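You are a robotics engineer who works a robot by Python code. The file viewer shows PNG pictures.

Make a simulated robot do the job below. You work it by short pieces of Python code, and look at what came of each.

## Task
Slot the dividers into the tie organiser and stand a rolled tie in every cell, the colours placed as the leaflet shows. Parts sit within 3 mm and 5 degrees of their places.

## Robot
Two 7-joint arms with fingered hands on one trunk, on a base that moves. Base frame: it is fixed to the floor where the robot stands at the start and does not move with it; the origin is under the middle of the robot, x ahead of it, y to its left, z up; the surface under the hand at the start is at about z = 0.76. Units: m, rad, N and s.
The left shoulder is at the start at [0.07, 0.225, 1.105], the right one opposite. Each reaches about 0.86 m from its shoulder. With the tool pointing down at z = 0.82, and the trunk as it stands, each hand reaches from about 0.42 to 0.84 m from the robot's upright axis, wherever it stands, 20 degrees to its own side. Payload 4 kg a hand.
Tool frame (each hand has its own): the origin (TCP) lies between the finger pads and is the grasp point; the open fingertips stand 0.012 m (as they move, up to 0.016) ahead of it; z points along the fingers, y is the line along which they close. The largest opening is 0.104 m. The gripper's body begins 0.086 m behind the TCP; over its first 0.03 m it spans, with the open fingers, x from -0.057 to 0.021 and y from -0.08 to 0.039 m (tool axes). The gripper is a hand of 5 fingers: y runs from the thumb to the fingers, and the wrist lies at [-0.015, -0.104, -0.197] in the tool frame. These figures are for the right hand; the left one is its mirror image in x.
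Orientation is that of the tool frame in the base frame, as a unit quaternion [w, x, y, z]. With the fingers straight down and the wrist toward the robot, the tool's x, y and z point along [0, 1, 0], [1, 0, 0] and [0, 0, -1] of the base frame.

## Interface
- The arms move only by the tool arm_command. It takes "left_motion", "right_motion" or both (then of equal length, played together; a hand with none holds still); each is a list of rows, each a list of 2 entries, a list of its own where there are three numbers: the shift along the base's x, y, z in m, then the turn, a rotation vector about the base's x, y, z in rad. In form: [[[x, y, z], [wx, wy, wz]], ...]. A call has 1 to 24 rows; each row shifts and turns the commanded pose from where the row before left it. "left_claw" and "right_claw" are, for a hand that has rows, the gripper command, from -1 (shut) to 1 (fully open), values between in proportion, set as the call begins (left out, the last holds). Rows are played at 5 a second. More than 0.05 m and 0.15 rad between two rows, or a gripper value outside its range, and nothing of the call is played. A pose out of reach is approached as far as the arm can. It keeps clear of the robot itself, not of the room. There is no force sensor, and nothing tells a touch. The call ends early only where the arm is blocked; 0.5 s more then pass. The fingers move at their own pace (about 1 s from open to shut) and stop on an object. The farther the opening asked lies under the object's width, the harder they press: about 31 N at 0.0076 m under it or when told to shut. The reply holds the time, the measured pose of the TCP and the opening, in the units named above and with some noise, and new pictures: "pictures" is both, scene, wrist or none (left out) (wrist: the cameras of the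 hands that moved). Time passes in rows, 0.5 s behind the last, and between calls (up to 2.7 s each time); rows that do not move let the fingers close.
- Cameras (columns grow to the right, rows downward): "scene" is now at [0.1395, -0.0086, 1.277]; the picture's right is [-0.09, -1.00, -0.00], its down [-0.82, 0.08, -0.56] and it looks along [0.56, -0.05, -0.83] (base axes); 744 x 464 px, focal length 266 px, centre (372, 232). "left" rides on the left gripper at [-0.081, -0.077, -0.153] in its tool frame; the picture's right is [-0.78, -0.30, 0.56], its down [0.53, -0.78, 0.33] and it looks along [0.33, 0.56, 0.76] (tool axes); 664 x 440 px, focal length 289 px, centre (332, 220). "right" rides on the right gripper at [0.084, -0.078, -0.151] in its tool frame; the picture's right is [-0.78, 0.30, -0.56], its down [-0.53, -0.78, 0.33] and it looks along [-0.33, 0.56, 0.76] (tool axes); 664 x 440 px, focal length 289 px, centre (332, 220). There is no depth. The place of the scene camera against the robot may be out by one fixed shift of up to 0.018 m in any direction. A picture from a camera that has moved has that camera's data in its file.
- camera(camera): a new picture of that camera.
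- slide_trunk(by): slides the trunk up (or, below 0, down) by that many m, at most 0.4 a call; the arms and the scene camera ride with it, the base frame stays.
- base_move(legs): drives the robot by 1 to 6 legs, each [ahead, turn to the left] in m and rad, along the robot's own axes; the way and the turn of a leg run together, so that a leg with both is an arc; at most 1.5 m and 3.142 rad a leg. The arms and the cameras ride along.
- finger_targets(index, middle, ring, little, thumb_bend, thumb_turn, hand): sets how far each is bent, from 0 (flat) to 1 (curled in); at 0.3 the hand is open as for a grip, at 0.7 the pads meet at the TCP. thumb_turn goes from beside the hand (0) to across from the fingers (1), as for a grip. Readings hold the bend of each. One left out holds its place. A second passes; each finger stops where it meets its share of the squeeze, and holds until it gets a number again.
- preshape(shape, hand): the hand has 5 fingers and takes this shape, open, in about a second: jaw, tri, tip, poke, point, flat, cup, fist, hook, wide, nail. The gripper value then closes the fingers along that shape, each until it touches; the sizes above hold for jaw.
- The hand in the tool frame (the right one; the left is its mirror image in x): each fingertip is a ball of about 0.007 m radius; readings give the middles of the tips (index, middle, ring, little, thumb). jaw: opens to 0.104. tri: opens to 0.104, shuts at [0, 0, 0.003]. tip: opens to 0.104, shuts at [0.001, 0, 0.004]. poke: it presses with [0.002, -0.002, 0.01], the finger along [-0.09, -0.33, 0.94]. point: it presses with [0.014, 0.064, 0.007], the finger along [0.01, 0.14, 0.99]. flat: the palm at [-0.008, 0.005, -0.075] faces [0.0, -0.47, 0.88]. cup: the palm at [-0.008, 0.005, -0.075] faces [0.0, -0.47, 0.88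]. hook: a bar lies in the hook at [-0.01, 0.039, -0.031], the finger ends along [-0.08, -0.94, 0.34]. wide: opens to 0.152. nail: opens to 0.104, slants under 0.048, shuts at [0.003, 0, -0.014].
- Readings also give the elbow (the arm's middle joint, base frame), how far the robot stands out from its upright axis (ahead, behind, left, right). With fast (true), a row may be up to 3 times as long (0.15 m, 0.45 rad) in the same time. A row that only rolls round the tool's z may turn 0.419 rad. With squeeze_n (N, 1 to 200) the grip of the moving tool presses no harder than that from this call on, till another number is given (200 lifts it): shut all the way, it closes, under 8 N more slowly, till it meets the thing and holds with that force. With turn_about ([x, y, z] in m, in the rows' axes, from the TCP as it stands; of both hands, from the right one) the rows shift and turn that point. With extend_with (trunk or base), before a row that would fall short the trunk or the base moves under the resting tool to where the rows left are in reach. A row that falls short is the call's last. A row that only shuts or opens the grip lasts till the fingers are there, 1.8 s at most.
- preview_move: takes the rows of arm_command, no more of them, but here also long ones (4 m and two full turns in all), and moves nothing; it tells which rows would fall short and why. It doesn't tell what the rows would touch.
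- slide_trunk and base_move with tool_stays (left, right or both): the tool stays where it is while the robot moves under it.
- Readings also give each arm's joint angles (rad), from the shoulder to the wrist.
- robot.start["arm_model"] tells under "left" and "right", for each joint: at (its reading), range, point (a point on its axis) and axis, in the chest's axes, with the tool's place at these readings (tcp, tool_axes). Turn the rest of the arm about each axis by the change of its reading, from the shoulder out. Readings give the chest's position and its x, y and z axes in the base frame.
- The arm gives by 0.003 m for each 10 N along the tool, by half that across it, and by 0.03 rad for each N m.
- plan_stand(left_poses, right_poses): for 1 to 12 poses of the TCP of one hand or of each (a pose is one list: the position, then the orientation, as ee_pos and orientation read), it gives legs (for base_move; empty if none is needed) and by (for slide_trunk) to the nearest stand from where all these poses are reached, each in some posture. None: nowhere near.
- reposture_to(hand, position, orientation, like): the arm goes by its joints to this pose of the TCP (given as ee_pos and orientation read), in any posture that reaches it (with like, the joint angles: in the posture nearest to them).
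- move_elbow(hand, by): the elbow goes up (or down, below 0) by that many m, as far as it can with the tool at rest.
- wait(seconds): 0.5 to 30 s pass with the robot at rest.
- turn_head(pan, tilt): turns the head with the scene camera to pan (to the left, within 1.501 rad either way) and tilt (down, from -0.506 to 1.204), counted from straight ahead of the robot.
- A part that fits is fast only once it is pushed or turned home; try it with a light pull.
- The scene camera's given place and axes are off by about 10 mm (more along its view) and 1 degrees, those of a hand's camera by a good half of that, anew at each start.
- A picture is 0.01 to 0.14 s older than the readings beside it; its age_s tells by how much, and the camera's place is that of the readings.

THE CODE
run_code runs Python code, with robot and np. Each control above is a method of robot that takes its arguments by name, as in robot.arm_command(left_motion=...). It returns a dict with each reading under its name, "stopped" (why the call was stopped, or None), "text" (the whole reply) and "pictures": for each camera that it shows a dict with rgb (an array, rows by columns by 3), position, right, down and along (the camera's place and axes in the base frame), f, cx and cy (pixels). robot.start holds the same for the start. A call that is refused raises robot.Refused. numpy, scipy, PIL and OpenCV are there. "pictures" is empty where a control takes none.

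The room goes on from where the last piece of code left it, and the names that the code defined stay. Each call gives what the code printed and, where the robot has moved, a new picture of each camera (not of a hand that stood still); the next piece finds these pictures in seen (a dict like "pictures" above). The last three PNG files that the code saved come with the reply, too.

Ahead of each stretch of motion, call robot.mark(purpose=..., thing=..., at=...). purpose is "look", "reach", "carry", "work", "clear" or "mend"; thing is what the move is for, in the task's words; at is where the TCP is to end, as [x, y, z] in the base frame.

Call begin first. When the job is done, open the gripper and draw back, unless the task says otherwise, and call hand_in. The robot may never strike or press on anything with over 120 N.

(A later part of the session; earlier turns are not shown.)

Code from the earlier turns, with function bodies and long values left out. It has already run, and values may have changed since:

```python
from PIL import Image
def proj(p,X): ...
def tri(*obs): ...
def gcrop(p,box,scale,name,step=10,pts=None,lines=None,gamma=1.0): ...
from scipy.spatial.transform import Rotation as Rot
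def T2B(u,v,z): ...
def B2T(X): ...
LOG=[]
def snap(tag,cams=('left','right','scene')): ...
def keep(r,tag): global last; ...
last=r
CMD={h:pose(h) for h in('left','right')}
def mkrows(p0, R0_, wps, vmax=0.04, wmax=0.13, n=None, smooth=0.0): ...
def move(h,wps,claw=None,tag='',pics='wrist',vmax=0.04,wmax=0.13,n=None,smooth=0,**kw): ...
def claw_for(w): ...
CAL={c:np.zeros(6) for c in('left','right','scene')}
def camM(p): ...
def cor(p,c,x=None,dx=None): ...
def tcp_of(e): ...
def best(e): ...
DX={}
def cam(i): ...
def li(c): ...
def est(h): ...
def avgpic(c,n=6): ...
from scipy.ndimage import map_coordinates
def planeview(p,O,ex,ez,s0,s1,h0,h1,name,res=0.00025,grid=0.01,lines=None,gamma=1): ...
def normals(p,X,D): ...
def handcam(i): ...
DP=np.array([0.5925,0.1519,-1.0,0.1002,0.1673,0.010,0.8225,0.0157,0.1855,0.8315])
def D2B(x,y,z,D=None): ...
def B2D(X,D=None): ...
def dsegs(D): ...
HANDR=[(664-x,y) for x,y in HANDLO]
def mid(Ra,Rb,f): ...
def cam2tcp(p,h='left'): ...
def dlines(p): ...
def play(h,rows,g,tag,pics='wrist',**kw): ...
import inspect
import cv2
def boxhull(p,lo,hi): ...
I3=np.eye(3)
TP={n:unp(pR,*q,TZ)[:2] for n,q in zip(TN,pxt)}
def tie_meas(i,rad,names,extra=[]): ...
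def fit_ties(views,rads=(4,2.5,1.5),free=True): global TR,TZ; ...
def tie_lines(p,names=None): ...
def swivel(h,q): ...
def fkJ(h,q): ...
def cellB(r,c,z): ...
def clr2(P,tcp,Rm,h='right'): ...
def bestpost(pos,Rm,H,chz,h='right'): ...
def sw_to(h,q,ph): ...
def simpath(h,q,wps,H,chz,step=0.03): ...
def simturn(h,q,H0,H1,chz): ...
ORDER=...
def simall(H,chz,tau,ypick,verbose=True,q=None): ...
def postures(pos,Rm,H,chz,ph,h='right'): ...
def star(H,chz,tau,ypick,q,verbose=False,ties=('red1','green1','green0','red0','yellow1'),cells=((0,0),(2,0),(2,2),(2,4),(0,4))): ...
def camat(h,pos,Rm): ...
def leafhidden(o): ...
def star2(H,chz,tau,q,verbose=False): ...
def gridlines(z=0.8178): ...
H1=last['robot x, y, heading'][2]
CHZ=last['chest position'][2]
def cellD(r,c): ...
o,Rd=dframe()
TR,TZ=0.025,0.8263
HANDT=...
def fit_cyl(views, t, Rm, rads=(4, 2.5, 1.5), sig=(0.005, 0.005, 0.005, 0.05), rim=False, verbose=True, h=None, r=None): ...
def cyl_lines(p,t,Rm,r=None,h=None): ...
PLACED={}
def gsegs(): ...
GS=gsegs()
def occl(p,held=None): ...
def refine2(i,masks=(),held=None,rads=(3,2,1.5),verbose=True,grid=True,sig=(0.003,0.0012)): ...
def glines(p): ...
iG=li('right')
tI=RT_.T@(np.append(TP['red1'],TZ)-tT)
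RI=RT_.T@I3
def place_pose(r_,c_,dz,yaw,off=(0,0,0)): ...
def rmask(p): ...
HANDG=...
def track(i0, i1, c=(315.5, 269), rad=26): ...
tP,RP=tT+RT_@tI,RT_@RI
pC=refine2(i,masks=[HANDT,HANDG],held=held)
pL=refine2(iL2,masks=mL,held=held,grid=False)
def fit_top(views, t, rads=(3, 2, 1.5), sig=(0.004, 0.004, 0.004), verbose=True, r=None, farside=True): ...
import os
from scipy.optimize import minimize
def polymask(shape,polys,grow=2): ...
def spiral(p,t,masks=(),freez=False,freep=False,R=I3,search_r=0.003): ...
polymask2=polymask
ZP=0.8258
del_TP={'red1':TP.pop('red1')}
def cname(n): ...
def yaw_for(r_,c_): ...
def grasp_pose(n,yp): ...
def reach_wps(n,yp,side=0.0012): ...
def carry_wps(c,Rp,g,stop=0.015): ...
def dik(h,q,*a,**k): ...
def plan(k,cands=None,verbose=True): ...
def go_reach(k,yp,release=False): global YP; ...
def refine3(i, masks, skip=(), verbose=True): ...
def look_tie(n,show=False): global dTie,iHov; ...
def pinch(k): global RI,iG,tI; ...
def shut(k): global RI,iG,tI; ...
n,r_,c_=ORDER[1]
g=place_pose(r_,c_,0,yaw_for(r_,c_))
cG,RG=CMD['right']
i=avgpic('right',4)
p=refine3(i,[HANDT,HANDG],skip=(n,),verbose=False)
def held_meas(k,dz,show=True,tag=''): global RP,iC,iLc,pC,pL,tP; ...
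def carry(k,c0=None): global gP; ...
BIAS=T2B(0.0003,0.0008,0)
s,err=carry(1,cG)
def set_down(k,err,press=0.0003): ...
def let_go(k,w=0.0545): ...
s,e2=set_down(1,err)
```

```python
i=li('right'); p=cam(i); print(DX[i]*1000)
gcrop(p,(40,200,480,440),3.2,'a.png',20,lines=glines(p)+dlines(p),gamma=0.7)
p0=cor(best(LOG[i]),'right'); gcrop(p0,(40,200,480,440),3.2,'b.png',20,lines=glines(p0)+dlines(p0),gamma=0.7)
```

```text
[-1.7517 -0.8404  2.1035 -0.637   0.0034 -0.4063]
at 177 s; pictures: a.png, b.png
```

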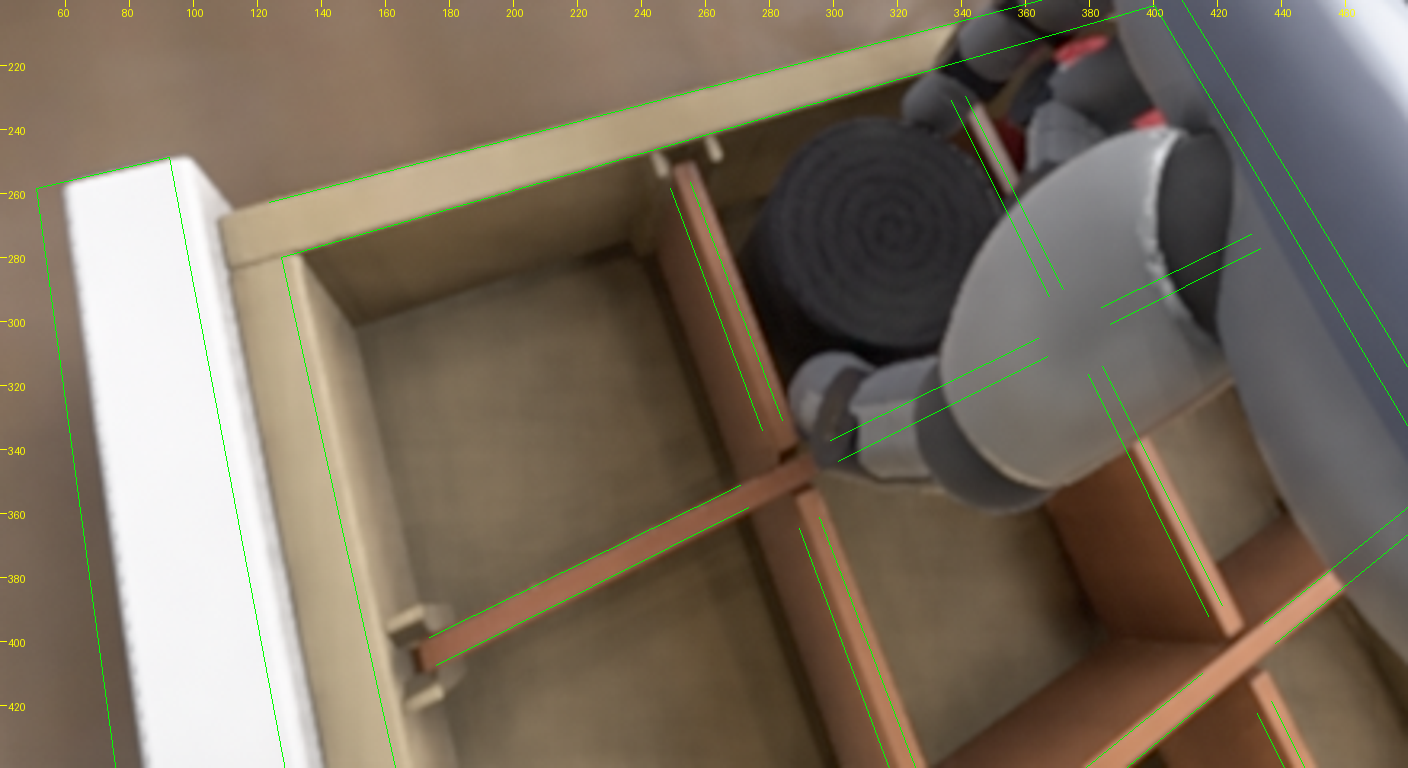

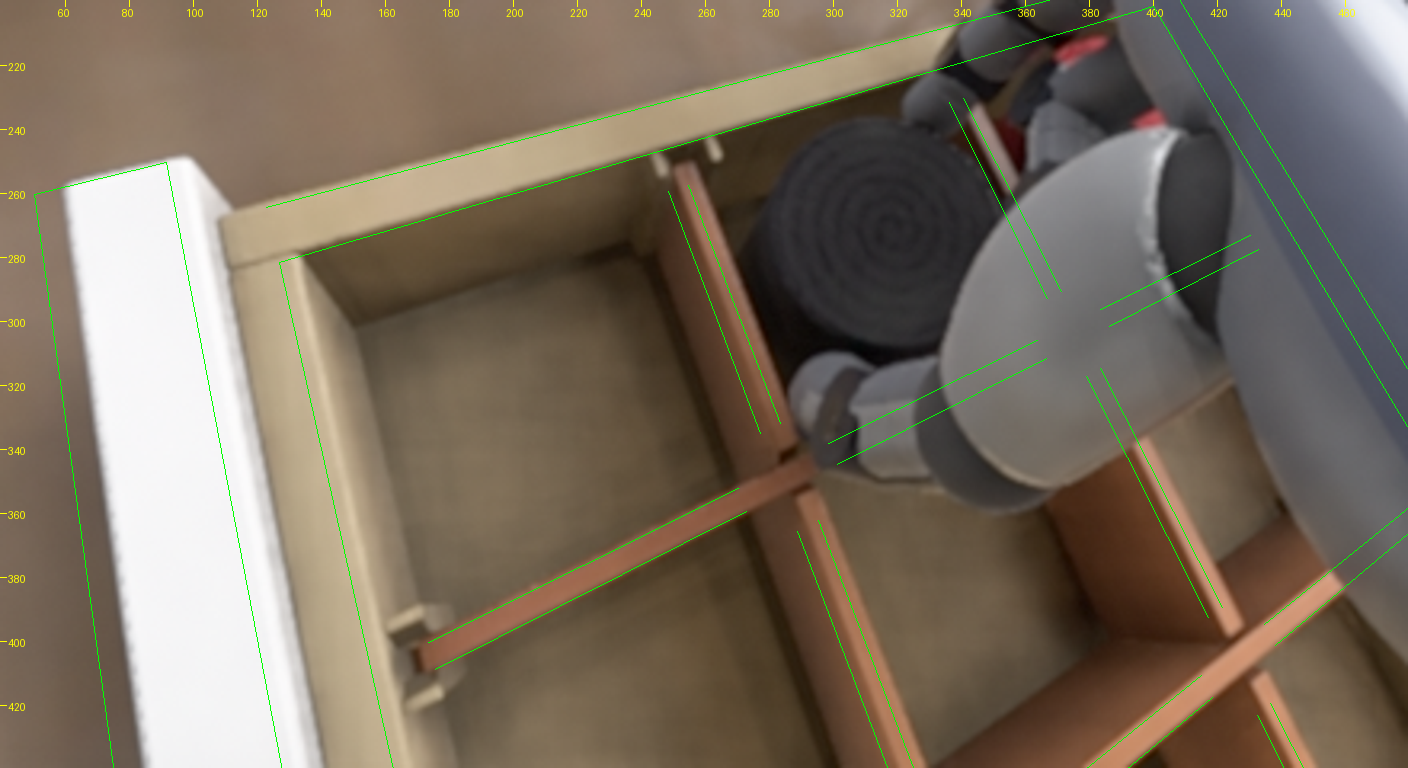

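```python
def coarse(i,masks,x0=None):
    c=LOG[i]['cam']; x0=np.zeros(6) if x0 is None else x0; p=cor(best(LOG[i]),c,None,x0)
    a=np.asarray(p['rgb'],np.float32); a=np.sqrt(a+4); gx=cv2.GaussianBlur(cv2.Sobel(a,cv2.CV_32F,1,0),(0,0),1.0).sum(2); gy=cv2.GaussianBlur(cv2.Sobel(a,cv2.CV_32F,0,1),(0,0),1.0).sum(2)
    Sg=dsegs(DP); ex,ey=Rd[:,0],Rd[:,1]; inw=[ex,ey,-ey,None,-ex,-ey,ey,None,ex,-ey,ey]
    Xs=[];Ds=[];Is=[]
    for s,w in zip(Sg,inw):
        if w is None: continue
        f_=np.linspace(0.03,0.97,max(3,int(np.linalg.norm(s[1]-s[0])/0.004))); Xs.append(s[0]+f_[:,None]*(s[1]-s[0])); Ds.append(np.tile(s[1]-s[0],(len(f_),1))); Is.append(np.tile(w,(len(f_),1)))
    for s in GS:
        m_=B2D((s[0]+s[1])/2); alongv=abs((s[1]-s[0])@ey)>0.02
        w=(ex*np.sign(np.sign(m_[0])*0.034-m_[0])) if alongv else (ey*np.sign(min((-0.102,-0.034,0.034,0.102),key=lambda v:abs(v-m_[1]))-m_[1]))
        f_=np.linspace(0,1,12); Xs.append(s[0]+f_[:,None]*(s[1]-s[0])); Ds.append(np.tile(s[1]-s[0],(12,1))); Is.append(np.tile(w,(12,1)))
    X=np.vstack(Xs);D=np.vstack(Ds);Iw=np.vstack(Is); dep=(X-p['position'])@p['along']; k=dep>0.05; X,D,Iw=X[k],D[k],Iw[k]
    uv,tt,nn=normals(p,X,D); k=(uv[:,0]>10)&(uv[:,0]<654)&(uv[:,1]>10)&(uv[:,1]<430); bad=polymask2(a.shape[:2],masks,5); k[k]&=~bad[uv[k,1].astype(int),uv[k,0].astype(int)]
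    X,uv,nn,Iw=X[k],uv[k],nn[k],Iw[k]; nn=nn*np.sign(((proj(p,X+0.001*Iw)-uv)*nn).sum(1))[:,None]
    if len(X)<20: return x0
    def sc(x):
        q=proj(cor(best(LOG[i]),c,None,x),X); g=map_coordinates(gx,[q[:,1],q[:,0]],order=1,mode='nearest')*nn[:,0]+map_coordinates(gy,[q[:,1],q[:,0]],order=1,mode='nearest')*nn[:,1]
        return -np.mean(np.clip(g,-10,20))
    g_=np.arange(-0.005,0.0051,0.0005); x=min((x0+np.concatenate([[0,0,0],ex*du+ey*dv]) for du in g_ for dv in g_),key=sc)
    S=np.array([0.003]*3+[0.001]*3)
    r=minimize(lambda z:sc(x+z*S)+0.02*((x+z*S)/S@((x+z*S)/S)),np.zeros(6),method='Powell',options=dict(xtol=0.05,ftol=1e-3,maxfev=600))
    return x+r.x*S
src=inspect.getsource(refine2).replace("dx=np.zeros(6); Sg=dsegs(DP); hand=[HANDT] if c=='right' else [HANDL] if c=='left' else []","Sg=dsegs(DP); hand=[HANDT] if c=='right' else [HANDL] if c=='left' else []\n    dx=coarse(i,list(masks)+hand+occl(cor(best(LOG[i]),c),held)) if c=='right' else np.zeros(6)").replace("rads=(3,2,1.5)","rads=(2.5,1.5,1.5)").replace("sig=(0.003,0.0012)","sig=(0.005,0.002)")
exec(src); refine2_src=src
RV=[k for k in range(89,len(LOG)) if LOG[k]['cam']=='right']
PL_keep=dict(PLACED); rel={}
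for k in RV:
    tag=LOG[k]['tag']; tE,RE=tcp_of(LOG[k]); over=B2T(tE)[1]>0
    PLACED.clear(); 
    if k>98: PLACED[(0,0)]=PL_keep[(0,0)]
    p=refine2(k,masks=[HANDT,HANDG,HANDR],held=(tE+RE@tI,I3) if over else None,verbose=False)
    Mt=camM(best(LOG[k])); x=np.concatenate([Rot.from_matrix(Mt.T@camM(p)).as_rotvec(),Mt.T@(p['position']-best(LOG[k])['position'])]); rel[k]=x
    print(k,tag,'dx T',B2T(DX[k][3:]*1000).round(1),np.degrees(B2T(DX[k][:3])).round(2),'cal',np.degrees(x[:3]).round(2),(x[3:]*1000).round(1))
PLACED.update(PL_keep); print(np.degrees(CAL['right'][:3]),CAL['right'][3:]*1000)
p=cam(RV[-1]); gcrop(p,(40,200,480,440),3.2,'a.png',20,lines=glines(p)+dlines(p),gamma=0.7)
for k,cell in ((98,(0,0)),(RV[-1],(1,0))):
    t,s,_,_=spiral(cam(k),cellB(*cell,ZP),[HANDT,HANDG]); print(cell,s,Rd.T@(t-cellB(*cell,ZP))*1000); PLACED[cell]=t
```

```text
89 T1hover dx T [ 0.6 -0.7 -0.2] [-0.02  0.08  0.08] cal [0.26 0.06 0.27] [12.4  0.9 -2.6]
90 T1down dx T [ 0.8 -0.8  0.3] [ 0.02  0.1  -0.01] cal [0.25 0.07 0.37] [12.8  0.6 -2.9]
93 T1grip dx T [ 0.3 -1.3  0. ] [-0.05  0.12  0.03] cal [0.19 0.06 0.31] [12.7  1.4 -3.1]
94 T1over dx T [ 2.7 -1.2  1.2] [0.07 0.82 0.31] cal [ 0.09 -0.7   0.36] [14.9  0.2 -2.9]
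96 T1in dx T [-1.9  0.6 -1.3] [-0.16 -0.3   0.01] cal [0.29 0.44 0.15] [ 9.4  1.  -2.6]
98 T1rel dx T [-2.9  0.2 -1. ] [-0.15 -0.34  0.01] cal [0.32 0.47 0.15] [ 8.9  1.4 -3.5]
100 black0_hover dx T [ 1.5 -1.2 -0.9] [-0.07  0.02  0.35] cal [ 0.34 -0.01  0.01] [13.2  1.5 -1.8]
101 black0_down dx T [ 1.3 -2.  -0.3] [-0.06  0.08  0.29] cal [ 0.3  -0.03  0.08] [13.6  1.9 -2.6]
102 black0_grip dx T [ 1.5 -2.1 -0.2] [-0.08  0.09  0.35] cal [ 0.3  -0.07  0.03] [13.8  1.9 -2.6]
103 T2lift dx T [ 1.2 -0.9 -0.1] [-0.09  0.07  0.42] cal [ 0.33 -0.08 -0.03] [13.1  1.  -2.5]
104 black0_in dx T [-0.1 -1.5  0.2] [0.41 0.49 0.44] cal [ 0.56 -0.57  0.32] [12.3  1.6 -3.5]
106 black0_set dx T [-0.7 -2.3 -0.1] [0.34 0.13 0.3 ] cal [ 0.62 -0.18  0.3 ] [12.1  2.5 -3.9]
107 black0_rel dx T [-1.7 -1.3  0.5] [0.13 0.25 0.34] cal [ 0.41 -0.25  0.19] [11.1  1.7 -4.5]
[0.2872 0.1547 0.3272] [11.7192  0.3911 -2.8781]
(0, 0) 0.6 [-0.7109  1.4252  0.    ]
(1, 0) 0.54 [-0.7853 -0.2462  0.    ]
at 177 s; pictures: a.png
```

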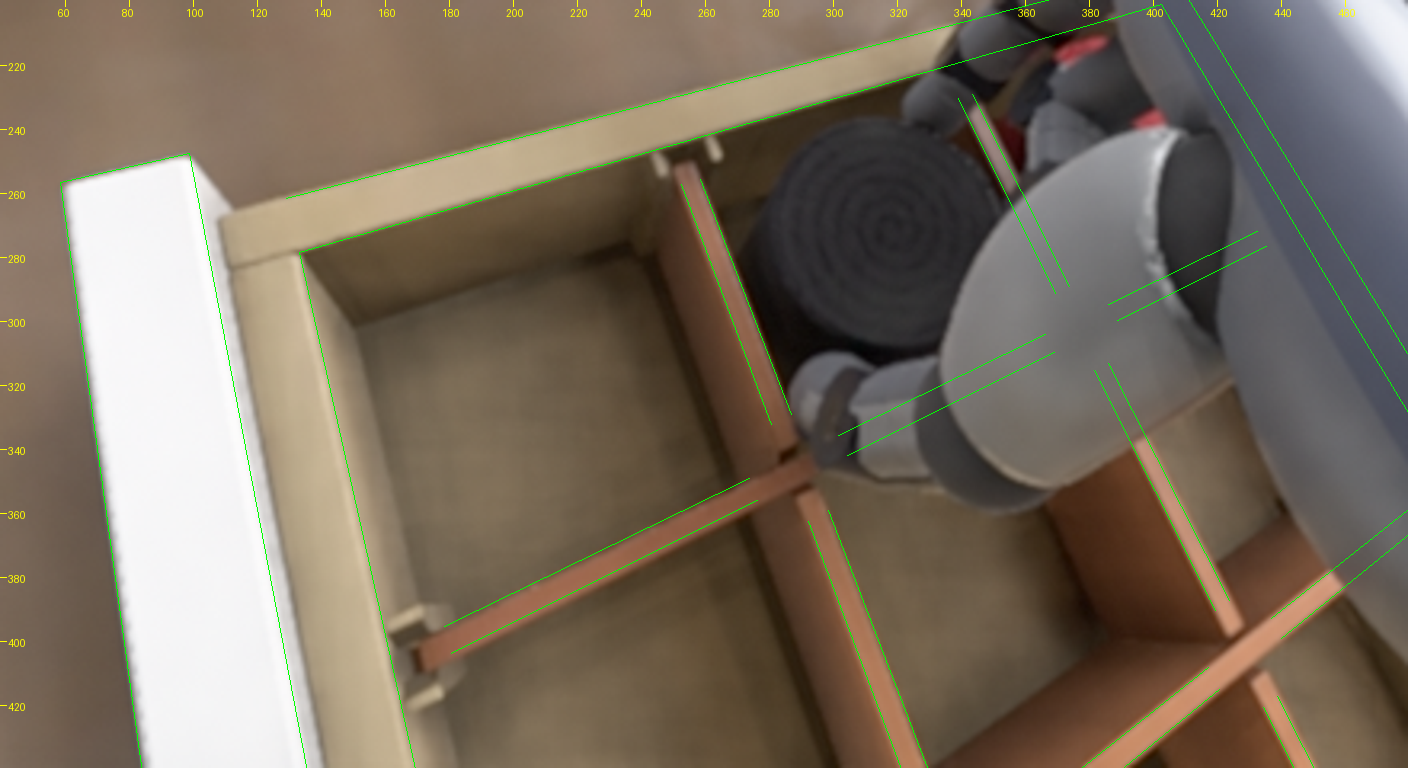

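```python
ZB=0.8228
exec(inspect.getsource(pinch).replace("tg=tg+np.clip(dTie,-0.004,0.004)","tg=tg+np.clip(dTie,-0.004,0.004)*[1,1,0.6]"))
def fetch(k,cands=None):
    b=plan(k,cands,verbose=False); print(ORDER[k],'pick yaw',b[1],'margin',round(b[2],2),'clearance',(b[3]*1000).round())
    assert b[2]>0.08 and b[3].min()>0.025,b
    s=go_reach(k,b[1])
    return s>0.35 and np.abs(dTie).max()<0.004 and pinch(k)
plan(2); ok=fetch(2); print(ok)
```

```text
blue1 (2, 0) yp 52.5 sc 0.83 mg 0.5 0.44 clr [ 97.  95. 101.  38.] dqmax 0.24 sw 25 7 [ 1.33  1.44 -2.01  1.91  1.75 -0.29 -0.2 ]
blue1 (2, 0) yp 64.5 sc 0.74 mg 0.59 0.53 clr [ 97.  94. 109.  38.] dqmax 0.23 sw 23 6 [ 1.25  1.4  -1.89  1.82  2.1  -0.45 -0.69]
blue1 (2, 0) yp 37.5 sc 0.74 mg 0.39 0.33 clr [97. 95. 86. 38.] dqmax 0.19 sw 25 8 [ 1.25  1.48 -1.97  2.02  0.8  -0.28  0.9 ]
blue1 (2, 0) yp 22.5 sc 0.48 mg 0.29 0.23 clr [97. 82. 70. 38.] dqmax 0.18 sw 24 5 [ 1.13  1.48 -1.88  2.12  0.29 -0.49  1.58]
blue1 (2, 0) yp 7.5 sc 0.09 mg 0.21 0.16 clr [97. 65. 55. 20.] dqmax 0.19 sw 22 5 [ 1.07  1.44 -1.84  2.19  0.15 -0.76  1.92]
('blue1', 2, 0) pick yaw 52.5 margin 0.44 clearance [ 97.  95. 101.  38.]
right T [ 0.515  -0.1073  0.8521] err [-0.7 -2.1  0.5] rot err deg [0.27 0.22 0.04] open 0.055 
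   elbow [ 0.3482 -0.4441  1.2021] leaf clr [0.307 0.237 0.209 0.126] q [1.363, 1.503, -1.962, 1.965, 1.731, -0.375, -0.168] chest z 1.2164 stopped None
cam [ 0.8 -0.4 -0.2] [-0.06  0.01  0.3 ] edges 346 {'green0': [-0.0, -0.3], 'blue1': [-0.1, 0.5]}
spiral 0.6 2439 tie - map [0.2 0.3 0. ] seen-cmd [-0.  -2.4 -0.6] reading-cmd [-0.6 -2.2 -0.4] -> correction [0.2 2.8 0.6]
before grip: spiral 0.56 axis off (tool x,y) mm [-0.2 -0.9] depth 3.2 stopped None
gripped: opening 0.0449 [-0.0003, 0.0282, 0.0034] [-0.0001, -0.0317, 0.0025] spiral 0.56 moved [1.  1.6 0. ] top in tool [1.7 1.2 0.2] depth 3.0
True
at 182 s; pictures: scene, right
```

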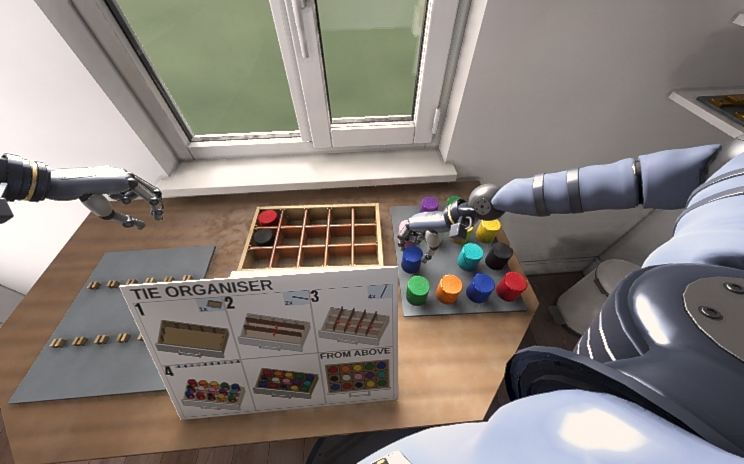

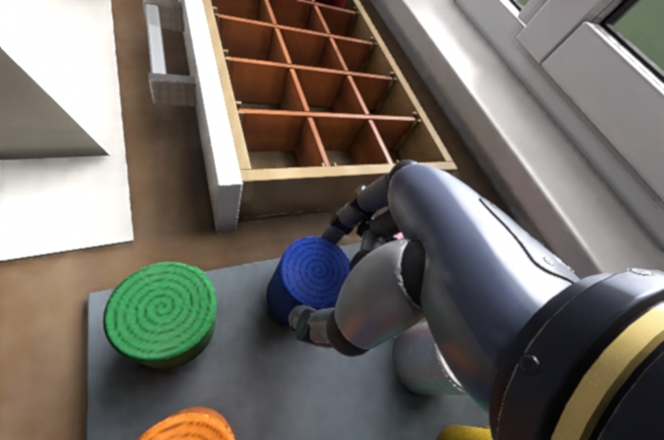

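```python
def lean(p,t,masks,R0_=I3):
    # foot of the tie from its outline, the top held where the spiral puts it
    t2,R2=fit_cyl([(p,masks,1)],t,R0_,rads=(3,2,1.5),sig=(1e-5,1e-5,1e-5,0.03),verbose=False); return t2-R2[:,2]*0.0593
def grip_lean(k):
    global RI
    n=ORDER[k][0]; iDn=[j for j in range(len(LOG)) if LOG[j]['tag']==n+'_down'][-1]; M=[HANDT,HANDG]; t0=np.append(TP[n],TZ)
    ta=spiral(cam(iDn),t0,M)[0]; tb=spiral(cam(iG),t0,M)[0]; fa=lean(cam(iDn),ta,M); fb=lean(cam(iG),tb,M)
    print('top moved',(B2T(tb-ta)*1000)[:2].round(1),'foot moved',(B2T(fb-fa)*1000)[:2].round(1),'foot bias',(B2T(fa-ta)*1000)[:2].round(1))
    return (tb-ta)-(fb-fa)
print(grip_lean(2)*1000); 
iDn=iG-1; W=Image.new('RGB',(1300,720))
for j,ii in enumerate((iDn,iG)):
    gcrop(cam(ii),(250,220,380,350),5,'t1.png',20,lines=cyl_lines(cam(ii),np.append(TP['blue1'],TZ),I3),gamma=0.55); W.paste(Image.open('t1.png'),(j*650,0))
os.remove('t1.png'); W.save('a.png')
```

```text
top moved [0.8 1.3] foot moved [0.9 1.5] foot bias [-0.3 -0.4]
[-0.2032 -0.1345  0.0013]
at 182 s; pictures: a.png
```

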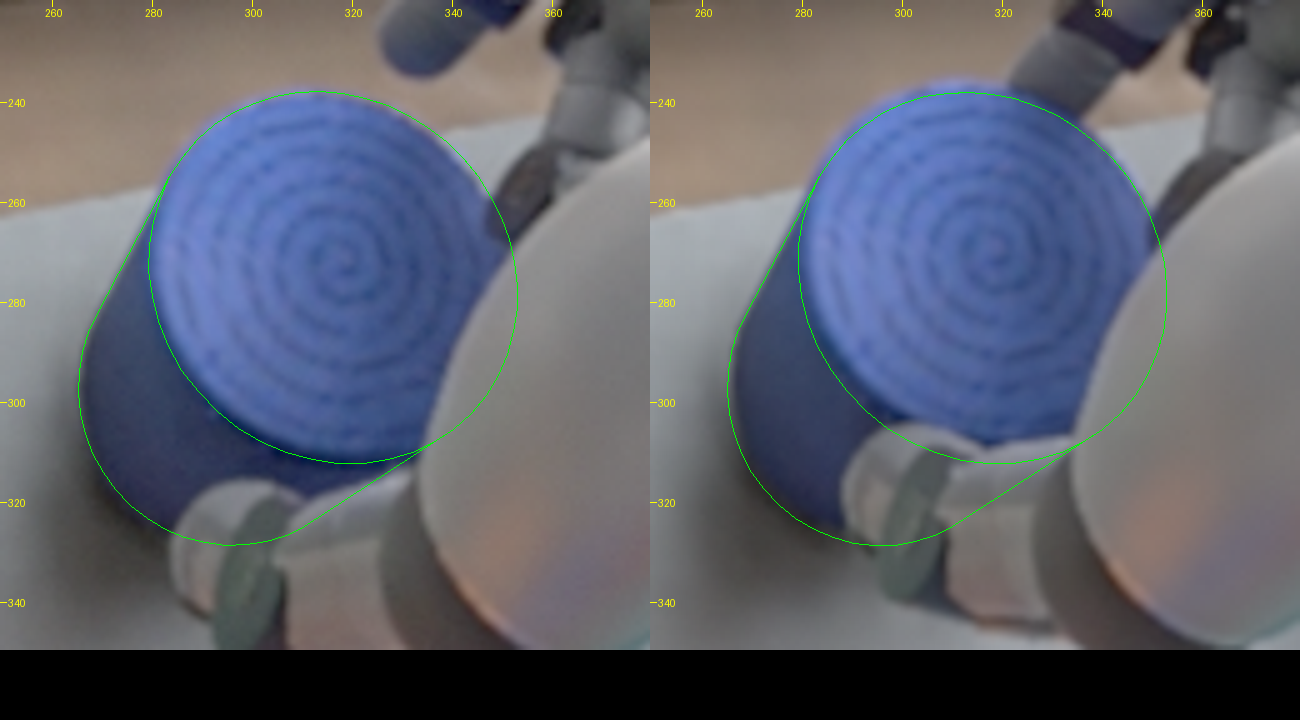

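```python
BIAS=T2B(0.0008,0.0010,0)
s,err=carry(2); print(Rd.T@err*1000)
```

```text
right T [0.5276 0.2862 0.8401] err [-0.4 -1.1 -0.4] rot err deg [ 0.04 -0.17  0.28] open 0.0444 
   elbow [ 0.4828 -0.127   1.1326] leaf clr [0.166 0.146 0.157 0.091] q [1.312, 0.386, -1.78, 1.379, 1.044, -0.574, 0.92] chest z 1.2179 stopped None
stop: spiral 0.59 shift in hand [-0.  -0.1 -0. ] z by size -0.3 | top - goal [-0.6 -1.1  0.1] bottom [-0.9 -1. ] seen-cmd [-1.3 -2.   0. ] cam dx [ 1.  -2.   1.8]
[-0.7126 -1.0486  0.0515]
at 186 s; pictures: scene, right, a.png
```

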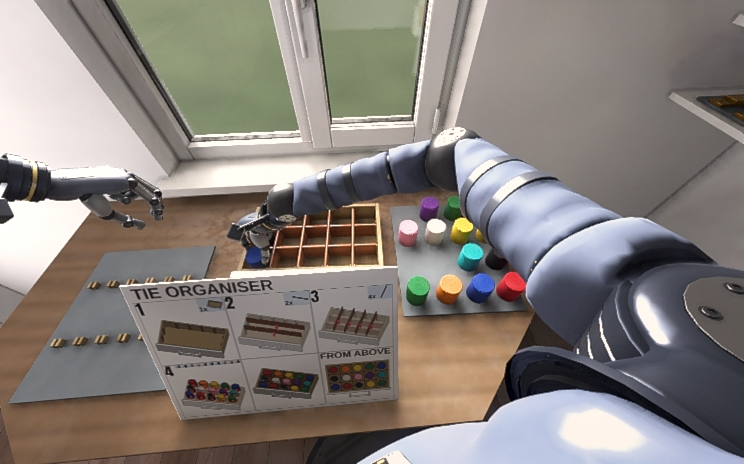

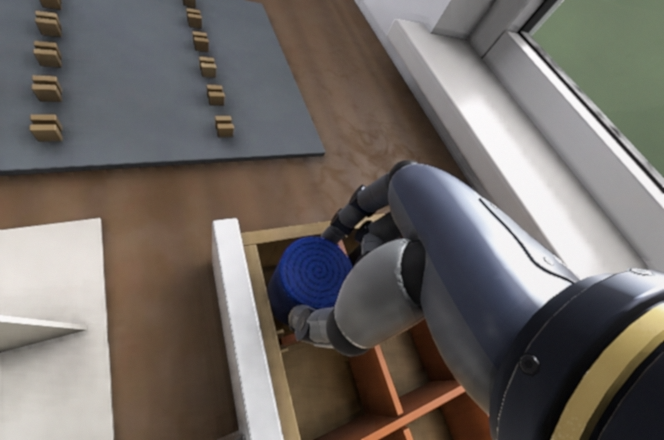

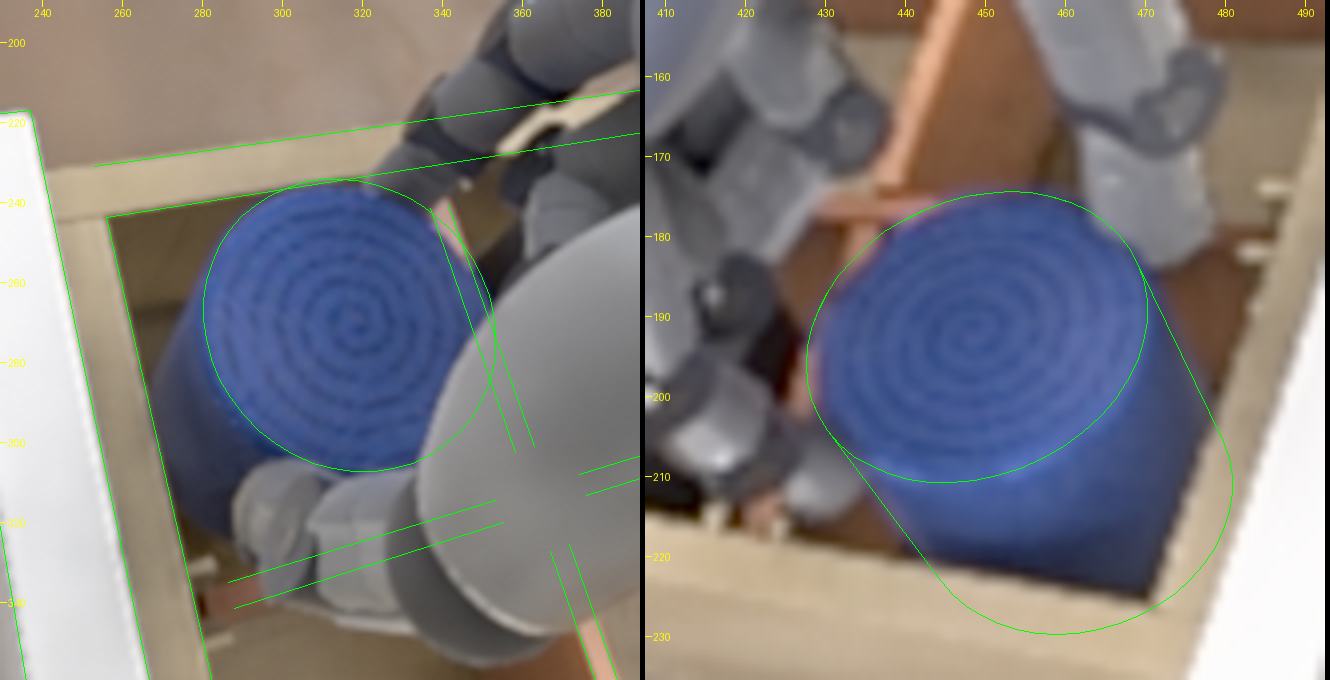

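```python
s,e2=set_down(2,err,press=0.0)
if s>0.35 and np.linalg.norm(e2[:2])<0.0018: res=let_go(2,0.054)
```

```text
set: spiral 0.59 shift in hand [-0.5  0.3 -0.2] z by size -0.7 | top - goal [ 0.8 -0.3  1.9] bottom [ 0.2 -0.1] seen-cmd [-1.4 -2.2  2. ] cam dx [ 0.6 -2.6  2.6]
released: opening 0.0515 [0.0001, 0.0293, 0.0039] [0.0012, -0.0342, 0.0033] spiral 0.59 off [ 0.9 -0.1] z by size 1.4 in tool [1.  1.7 2.3] clock 189.6
at 190 s; pictures: scene, right, b.png
```

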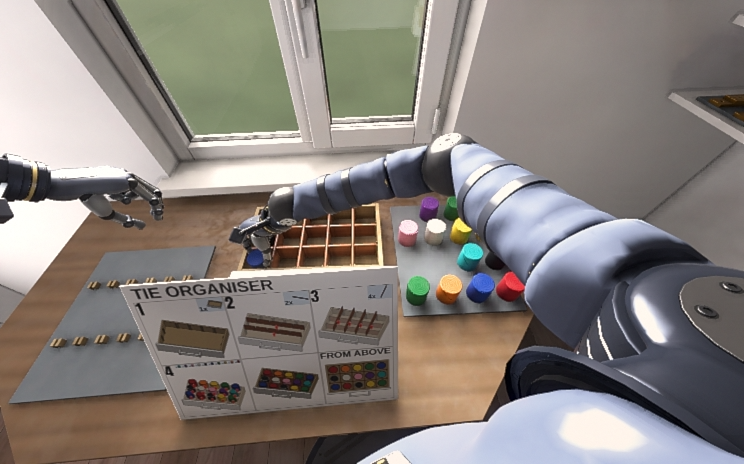

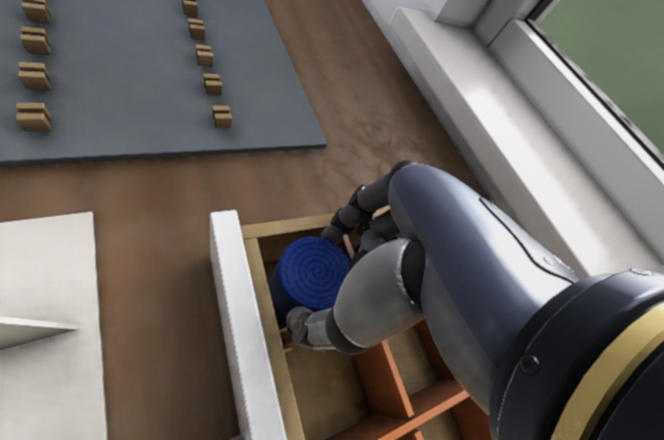

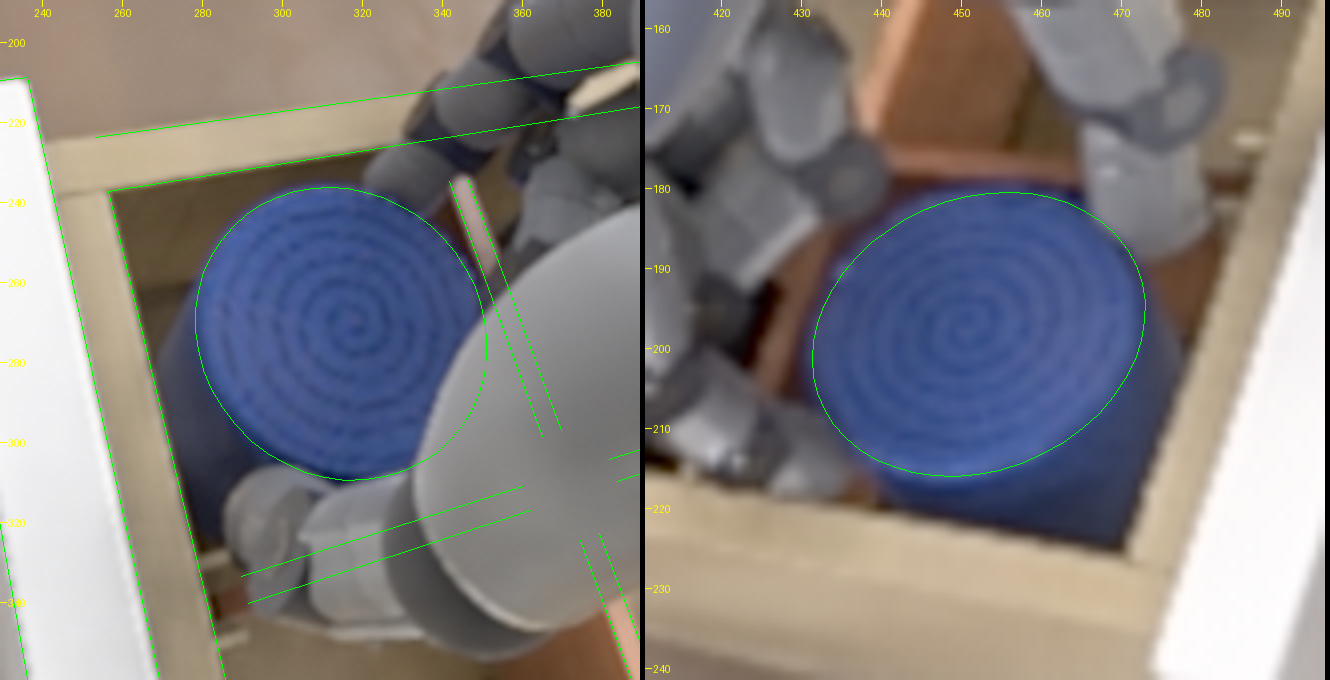

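```python
def tri_spiral(views,t0):
    obs=[]; sc=[]
    for p,masks in views:
        t,s,_,kk=spiral(p,t0,masks); obs.append((p,*proj(p,t))); sc.append((s,kk))
    X,e=tri(*obs); return X,sc,np.round(np.array(e)*1000,2)
iR_=li('right'); iL_=li('left'); goal=cellB(2,0,ZP)
X,sc,e=tri_spiral([(cam(iR_),[HANDT,HANDG]),(cam(iL_),rmask(cam(iL_))[:7])],goal); print('released',Rd.T@(X-goal)*1000,sc,e)
k_in=[j for j in range(len(LOG)) if LOG[j]['tag']=='blue1_in'][-1]; g15=goal+[0,0,0.015]
X,sc,e=tri_spiral([(cam(k_in),[HANDT,HANDG]),(cam(k_in+1),[])],g15); print('stop',Rd.T@(X-g15)*1000,sc,e)
for j in (k_in,k_in+2,k_in+3): 
    tT,RT_=cam2tcp(cam(j),'right'); f=LOG[j]['r']['right_fingertips']
    print(LOG[j]['tag'],'reading z',tcp_of(LOG[j])[0][2].round(4),'seen z',tT[2].round(4),'index',((B2D(tT+RT_@(np.array(f[0])+[0.0006,0.001,-0.0004]))-B2D(goal)*[1,1,0])*1000).round(1),'thumb',((B2D(tT+RT_@(np.array(f[4])+[0.0006,0.001,-0.0004]))-B2D(goal)*[1,1,0])*1000).round(1))
print(CMD['right'][0][2]); print(track(k_in+2,k_in+3))
```

```text
released [ 0.5306 -0.2852  0.8542] [(np.float64(0.59), 2742), (np.float64(0.56), 835)] [0.01 0.01]
stop [-0.1384 -0.7821 -1.2048] [(np.float64(0.59), 2749), (np.float64(0.56), 934)] [0.07 0.07]
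blue1_in reading z 0.8394 seen z 0.8406 index [ 16.7  21.2 838. ] thumb [-19.  -26.9 838.4]
blue1_set reading z 0.8258 seen z 0.8275 index [ 17.6  23.2 824.5] thumb [-16.5 -25.8 825. ]
blue1_rel reading z 0.8261 seen z 0.8277 index [ 18.1  22.7 824.6] thumb [-20.9 -27.3 825.4]
0.8254731832229575
(array([-1.4444,  0.4196,  0.0009,  0.0318]), np.float32(0.9791416))
at 190 s; pictures: none, as the robot has not moved
```

```python
ZP=0.8262; GP=np.array([0.0010,0.0011,0.0031])
exec(inspect.getsource(pinch).replace("*[1,1,0.6]","*[0.75,0.75,0.6]")) if False else None
def pinch(k):
    n=ORDER[k][0]; tg,Rp=grasp_pose(n,YP); tg=tg+np.clip(dTie,-0.004,0.004)*[0.8,0.8,0.6]; d=tg-CMD['right'][0]
    rows=[[(d*w).tolist(),[0,0,0]] for w in ([0.7,0.7,0.3],[0.3,0.3,0.45],[0,0,0.25])]
    r=keep(robot.arm_command(right_motion=rows,right_claw=claw_for(0.062),pictures='wrist'),n+'_down'); CMD['right']=(tg,Rp)
    i=avgpic('right',2); p=refine3(i,[HANDT,HANDG],verbose=False); tT,RT_=cam2tcp(p,'right'); t,s,_,kk=spiral(p,np.append(TP[n],TZ),[HANDT,HANDG]); gp=tT+RT_@GP
    off=RT_.T@((t-gp)*[1,1,0]); depth=TZ-gp[2]; print('before grip: spiral',s,'axis off (tool x,y) mm',(off[:2]*1000).round(1),'depth',round(depth*1000,1),'by reading',round((TZ-(tcp_of(LOG[i])[0]+RT_@GP)[2])*1000,1),'stopped',r['stopped'])
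    if r['stopped'] or s<0.35 or np.abs(off).max()>0.0035 or not 0.0021<depth<0.0055: return False
    ok=shut(k); ln=grip_lean(k)
    return ok and np.linalg.norm(ln[:2])<0.002
def check_placed(cells=None,name='c.png'):
    _=snap('chk',('left',)); i=avgpic('left',6); mL=rmask(cam(i)); p=refine2(i,masks=mL,grid=False,verbose=False); out={}
    for cell in cells or PLACED:
        g_=cellB(*cell,ZP); t,s,_,kk=spiral(p,g_,mL); out[cell]=((Rd.T@(t-g_)*1000)[:2].round(1).tolist(),float(s))
    print('left camera:',out)
    if name:
        an=np.linspace(0,2*np.pi,50)
        planeview(p,D2B(0,0,ZP),-Rd[:,1],Rd[:,0],-0.185,0.185,-0.12,0.12,name,res=0.0003,gamma=0.7,lines=[[(-cellD(*c_)[1]+0.025*np.cos(a),cellD(*c_)[0]+0.025*np.sin(a)) for a in an] for c_ in PLACED])
    return p
ok=fetch(3); print(ok); _=check_placed()
```

```text
('orange', 0, 1) pick yaw 57 margin 0.28 clearance [103.  71.  58.   4.]
Traceback (most recent call last):
  File "code145", line 22, in <module>
    ok=fetch(3); print(ok); _=check_placed()
  File "code140", line 6, in fetch
    assert b[2]>0.08 and b[3].min()>0.025,b
           ^^^^^^^^^^^^^^^^^^^^^^^^^^^^^^
AssertionError: (np.float64(-0.20339542309993153), 57, np.float64(0.2841346503812052), array([0.1025, 0.0713, 0.0578, 0.0038]))
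at 190 s; pictures: none, as the robot has not moved
```

```python
def detour(a,b):
    # keep the hand behind the leaflet until it is past its right end
    A,B_=B2T(a),B2T(b); v0=-0.03
    if (A[1]-v0)*(B_[1]-v0)<0:
        f_=(v0-A[1])/(B_[1]-A[1]); u=A[0]+f_*(B_[0]-A[0])
        if u<0.522: return T2B(0.525,v0,a[2]),f_
    return None,0
def reach_wps(n,yp,side=0.0012):
    c,Rc=CMD['right']; tg,Rp=grasp_pose(n,yp); y=Rc[:,1]*[1,1,0]; top=0.885
    a=np.append(c[:2],top); b=np.append(tg[:2],top); v,f_=detour(a,b); un=lambda d:d/np.linalg.norm(d)
    m_=[] if v is None else [(v,mid(Rc,Rp,f_))]
    return [(c+side*y+[0,0,0.012],Rc),(c+side*y+[0,0,0.035],Rc),(a+un((b if v is None else v)-a)*0.03,Rc)]+m_+[(b-un(b-(a if v is None else v))*0.02,Rp),(tg+[0,0,0.05],Rp),(tg+[0,0,0.026],Rp)]
def carry_wps(c,Rp,g,stop=0.015):
    top=0.912; a=np.append(c[:2],top); b=np.append(g[0][:2],top); v,f_=detour(a,b); un=lambda d:d/np.linalg.norm(d)
    m_=[] if v is None else [(v,mid(Rp,g[1],f_))]
    return [(c+[0,0,0.064],Rp),(a+un((b if v is None else v)-a)*0.025,Rp)]+m_+[(b-un(b-(a if v is None else v))*0.015,g[1]),(g[0]+[0,0,0.076],g[1]),(g[0]+[0,0,stop],g[1])]
def carry(k,c0=None):
    global gP
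    n,r_,c_=ORDER[k]; gP=place_pose(r_,c_,0,yaw_for(r_,c_),off=BIAS); c,Rp=CMD['right']
    robot.mark(purpose='carry',thing=cname(n),at=gP[0].tolist())
    wps=carry_wps(c if c0 is None else c0,Rp,gP)
    q,w,m_,q4,cd,E=simpath('right',np.array(last['right_joint angles']),wps+[gP],H1,CHZ,0.04); print('carry: margin',round(m_,2),'clearance',(w*1000).round()); assert m_>0.05 and w.min()>0.025
    rows=mkrows(c,Rp,wps[:-1],vmax=0.042,wmax=0.1); rows+=[[[0,0,-z],[0,0,0]] for z in (0.024,0.024,0.013)]
    assert len(rows)<=24,len(rows)
    t=robot.preview_move(right_motion=rows)['text']; assert t.startswith('every row'),t
    play('right',rows,wps[-1],n+'_in')
    return held_meas(k,0.015,tag='stop:')
plan(3); ok=fetch(3); print(ok); _=check_placed()
```

```text
orange (0, 1) yp 45 sc 0.57 mg 0.25 0.21 clr [103.  98.  99.  40.] dqmax 0.22 sw 34 7 [ 1.29  1.78 -2.15  2.15  1.48 -0.17 -0.08]
orange (0, 1) yp 57 sc 0.77 mg 0.33 0.29 clr [103.  98. 108.  40.] dqmax 0.2 sw 30 8 [ 1.44  1.76 -2.22  2.08  1.99 -0.34 -0.71]
orange (0, 1) yp 30 sc 0.07 mg 0.15 0.11 clr [103.  89.  85.  35.] dqmax 0.28 sw 32 -2 [ 1.48  1.85 -2.36  2.24  0.36 -0.26  1.16]
orange (0, 1) yp 15 sc -0.32 mg 0.06 0.01 clr [103.  75.  72.  25.] dqmax 0.2 sw 38 -2 [ 1.27  1.78 -2.26  2.33 -0.2  -0.51  1.92]
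orange (0, 1) yp 0 sc -3.79 mg -1 -1 clr [103.  60.  58.  19.] dqmax 0.23 sw 42 1 [ 1.    1.68 -2.08  2.4  -0.28 -0.83  2.25]
('orange', 0, 1) pick yaw 57 margin 0.29 clearance [103.  98. 108.  40.]
right T [ 0.4281 -0.1803  0.8509] err [ 1.4  0.8 -0.6] rot err deg [ 0.02 -0.15 -0.02] open 0.0523 
   elbow [ 0.249  -0.4877  1.2193] leaf clr [0.306 0.273 0.199 0.184] q [1.407, 1.829, -2.112, 2.135, 1.927, -0.415, -0.627] chest z 1.2169 stopped None
cam [ 0.4 -1.1 -0.3] [0.01 0.07 0.09] edges 259 {'green0': [0.3, 0.3], 'orange': [0.1, 0.2], 'blue0': [-0.2, -0.0], 'teal': [-0.4, 0.4]}
spiral 0.61 2447 tie - map [-0.   0.2  0. ] seen-cmd [ 1.4 -1.5 -1.2] reading-cmd [ 1.3 -0.6 -0.8] -> correction [-1.4  1.7  1.2]
before grip: spiral 0.59 axis off (tool x,y) mm [1.2 0.7] depth 3.7 by reading 4.2 stopped None
gripped: opening 0.0443 [-0.0001, 0.0289, 0.0037] [0.0005, -0.0328, 0.0034] spiral 0.59 moved [-0.2 -0.   0. ] top in tool [3.  1.7 0.4] depth 3.1
top moved [-0.3 -0.2] foot moved [-0.4 -0.3] foot bias [-0.2 -0.1]
True
left camera: {(0, 0): ([-0.5, 1.1], 0.47), (1, 0): ([-1.3, -0.4], 0.44), (2, 0): ([-1.8, 2.0], 0.17)}
at 196 s; pictures: scene, right, c.png
```

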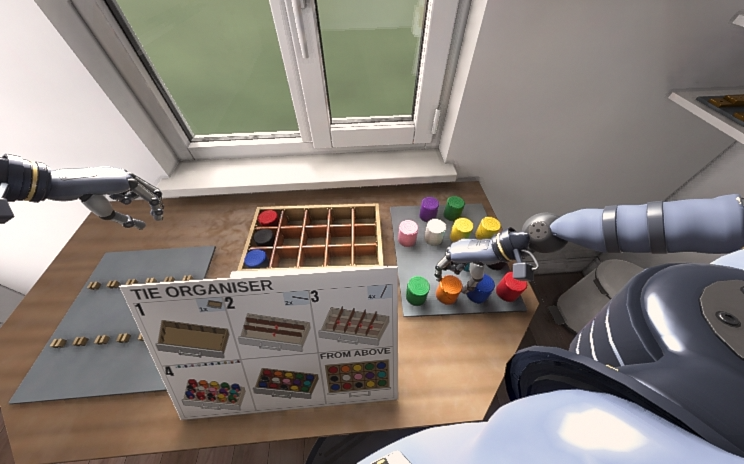

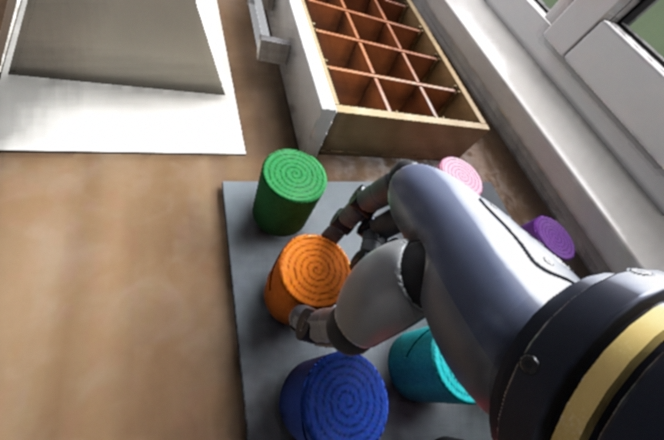

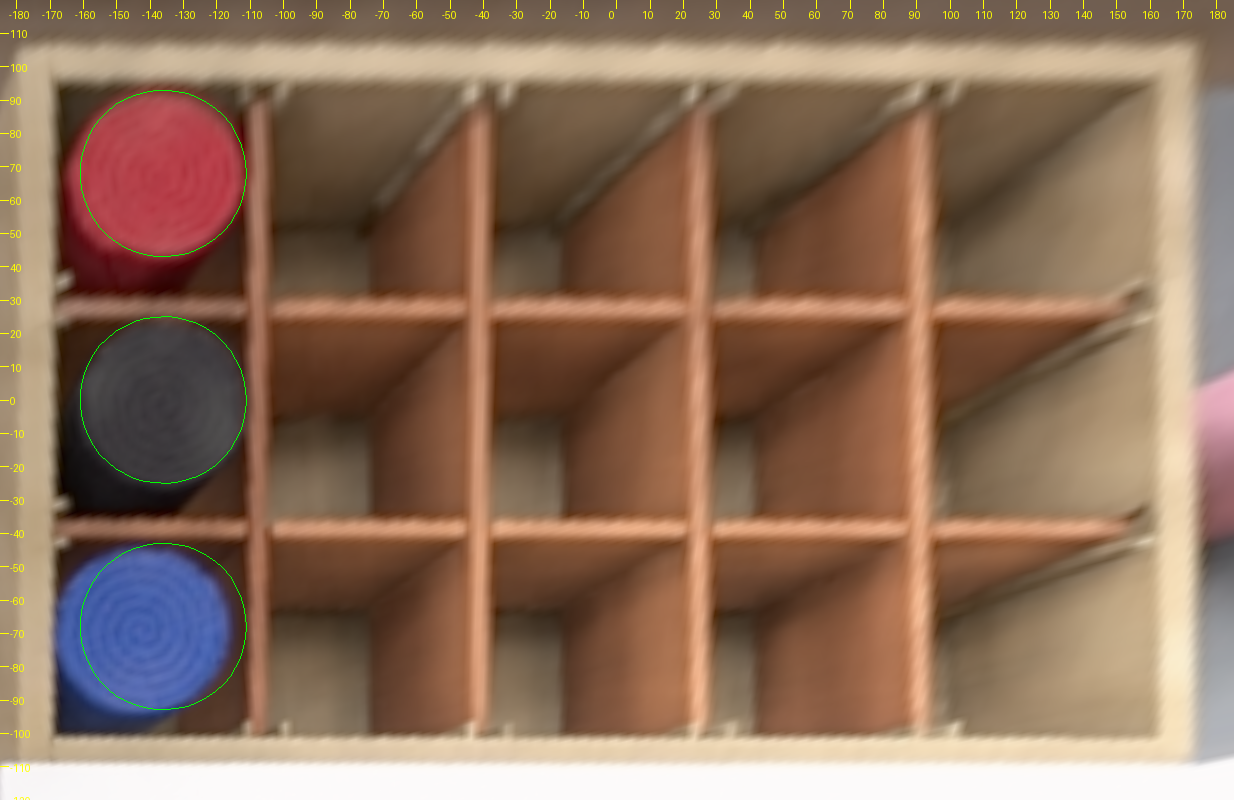

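```python
BIAS=T2B(0.0010,0.0014,0)
s,err=carry(3); print(Rd.T@err*1000)
if s>0.35 and np.abs(err).max()<0.004:
    s,e2=set_down(3,err*[0.85,0.85,1],press=0.0002)
    if s>0.35 and np.linalg.norm(e2[:2])<0.0018: res=let_go(3,0.057)
```

```text
carry: margin 0.29 clearance [112. 130. 111.  68.]
right T [0.6663 0.2163 0.8419] err [ 2.6 -0.4  1.1] rot err deg [-0.06  0.16  0.1 ] open 0.0442 
   elbow [ 0.4858 -0.1528  1.1368] leaf clr [0.18  0.185 0.275 0.223] q [1.314, 0.466, -1.733, 1.058, 1.513, -0.52, 0.394] chest z 1.2163 stopped None
stop: spiral 0.61 shift in hand [-0.2 -0.3 -0.1] z by size 0.3 | top - goal [0.9 0.9 0.8] bottom [0.9 1. ] seen-cmd [ 0.  -0.1  0.8] cam dx [-3.1  0.4 -0.3]
[0.929  0.9631 0.7981]
set: spiral 0.61 shift in hand [-0.3 -0.2 -0.1] z by size 0.4 | top - goal [-0.4  0.2  0. ] bottom [-0.5  0.3] seen-cmd [-0.7 -0.   1. ] cam dx [-2.   0.5 -0.7]
released: opening 0.0528 [0.0001, 0.032, 0.0035] [0.0009, -0.0344, 0.0027] spiral 0.61 off [-0.6  0.2] z by size -0.8 in tool [ 2.5  2.8 -0.5] clock 202.8
at 203 s; pictures: scene, right, a.png, b.png
```

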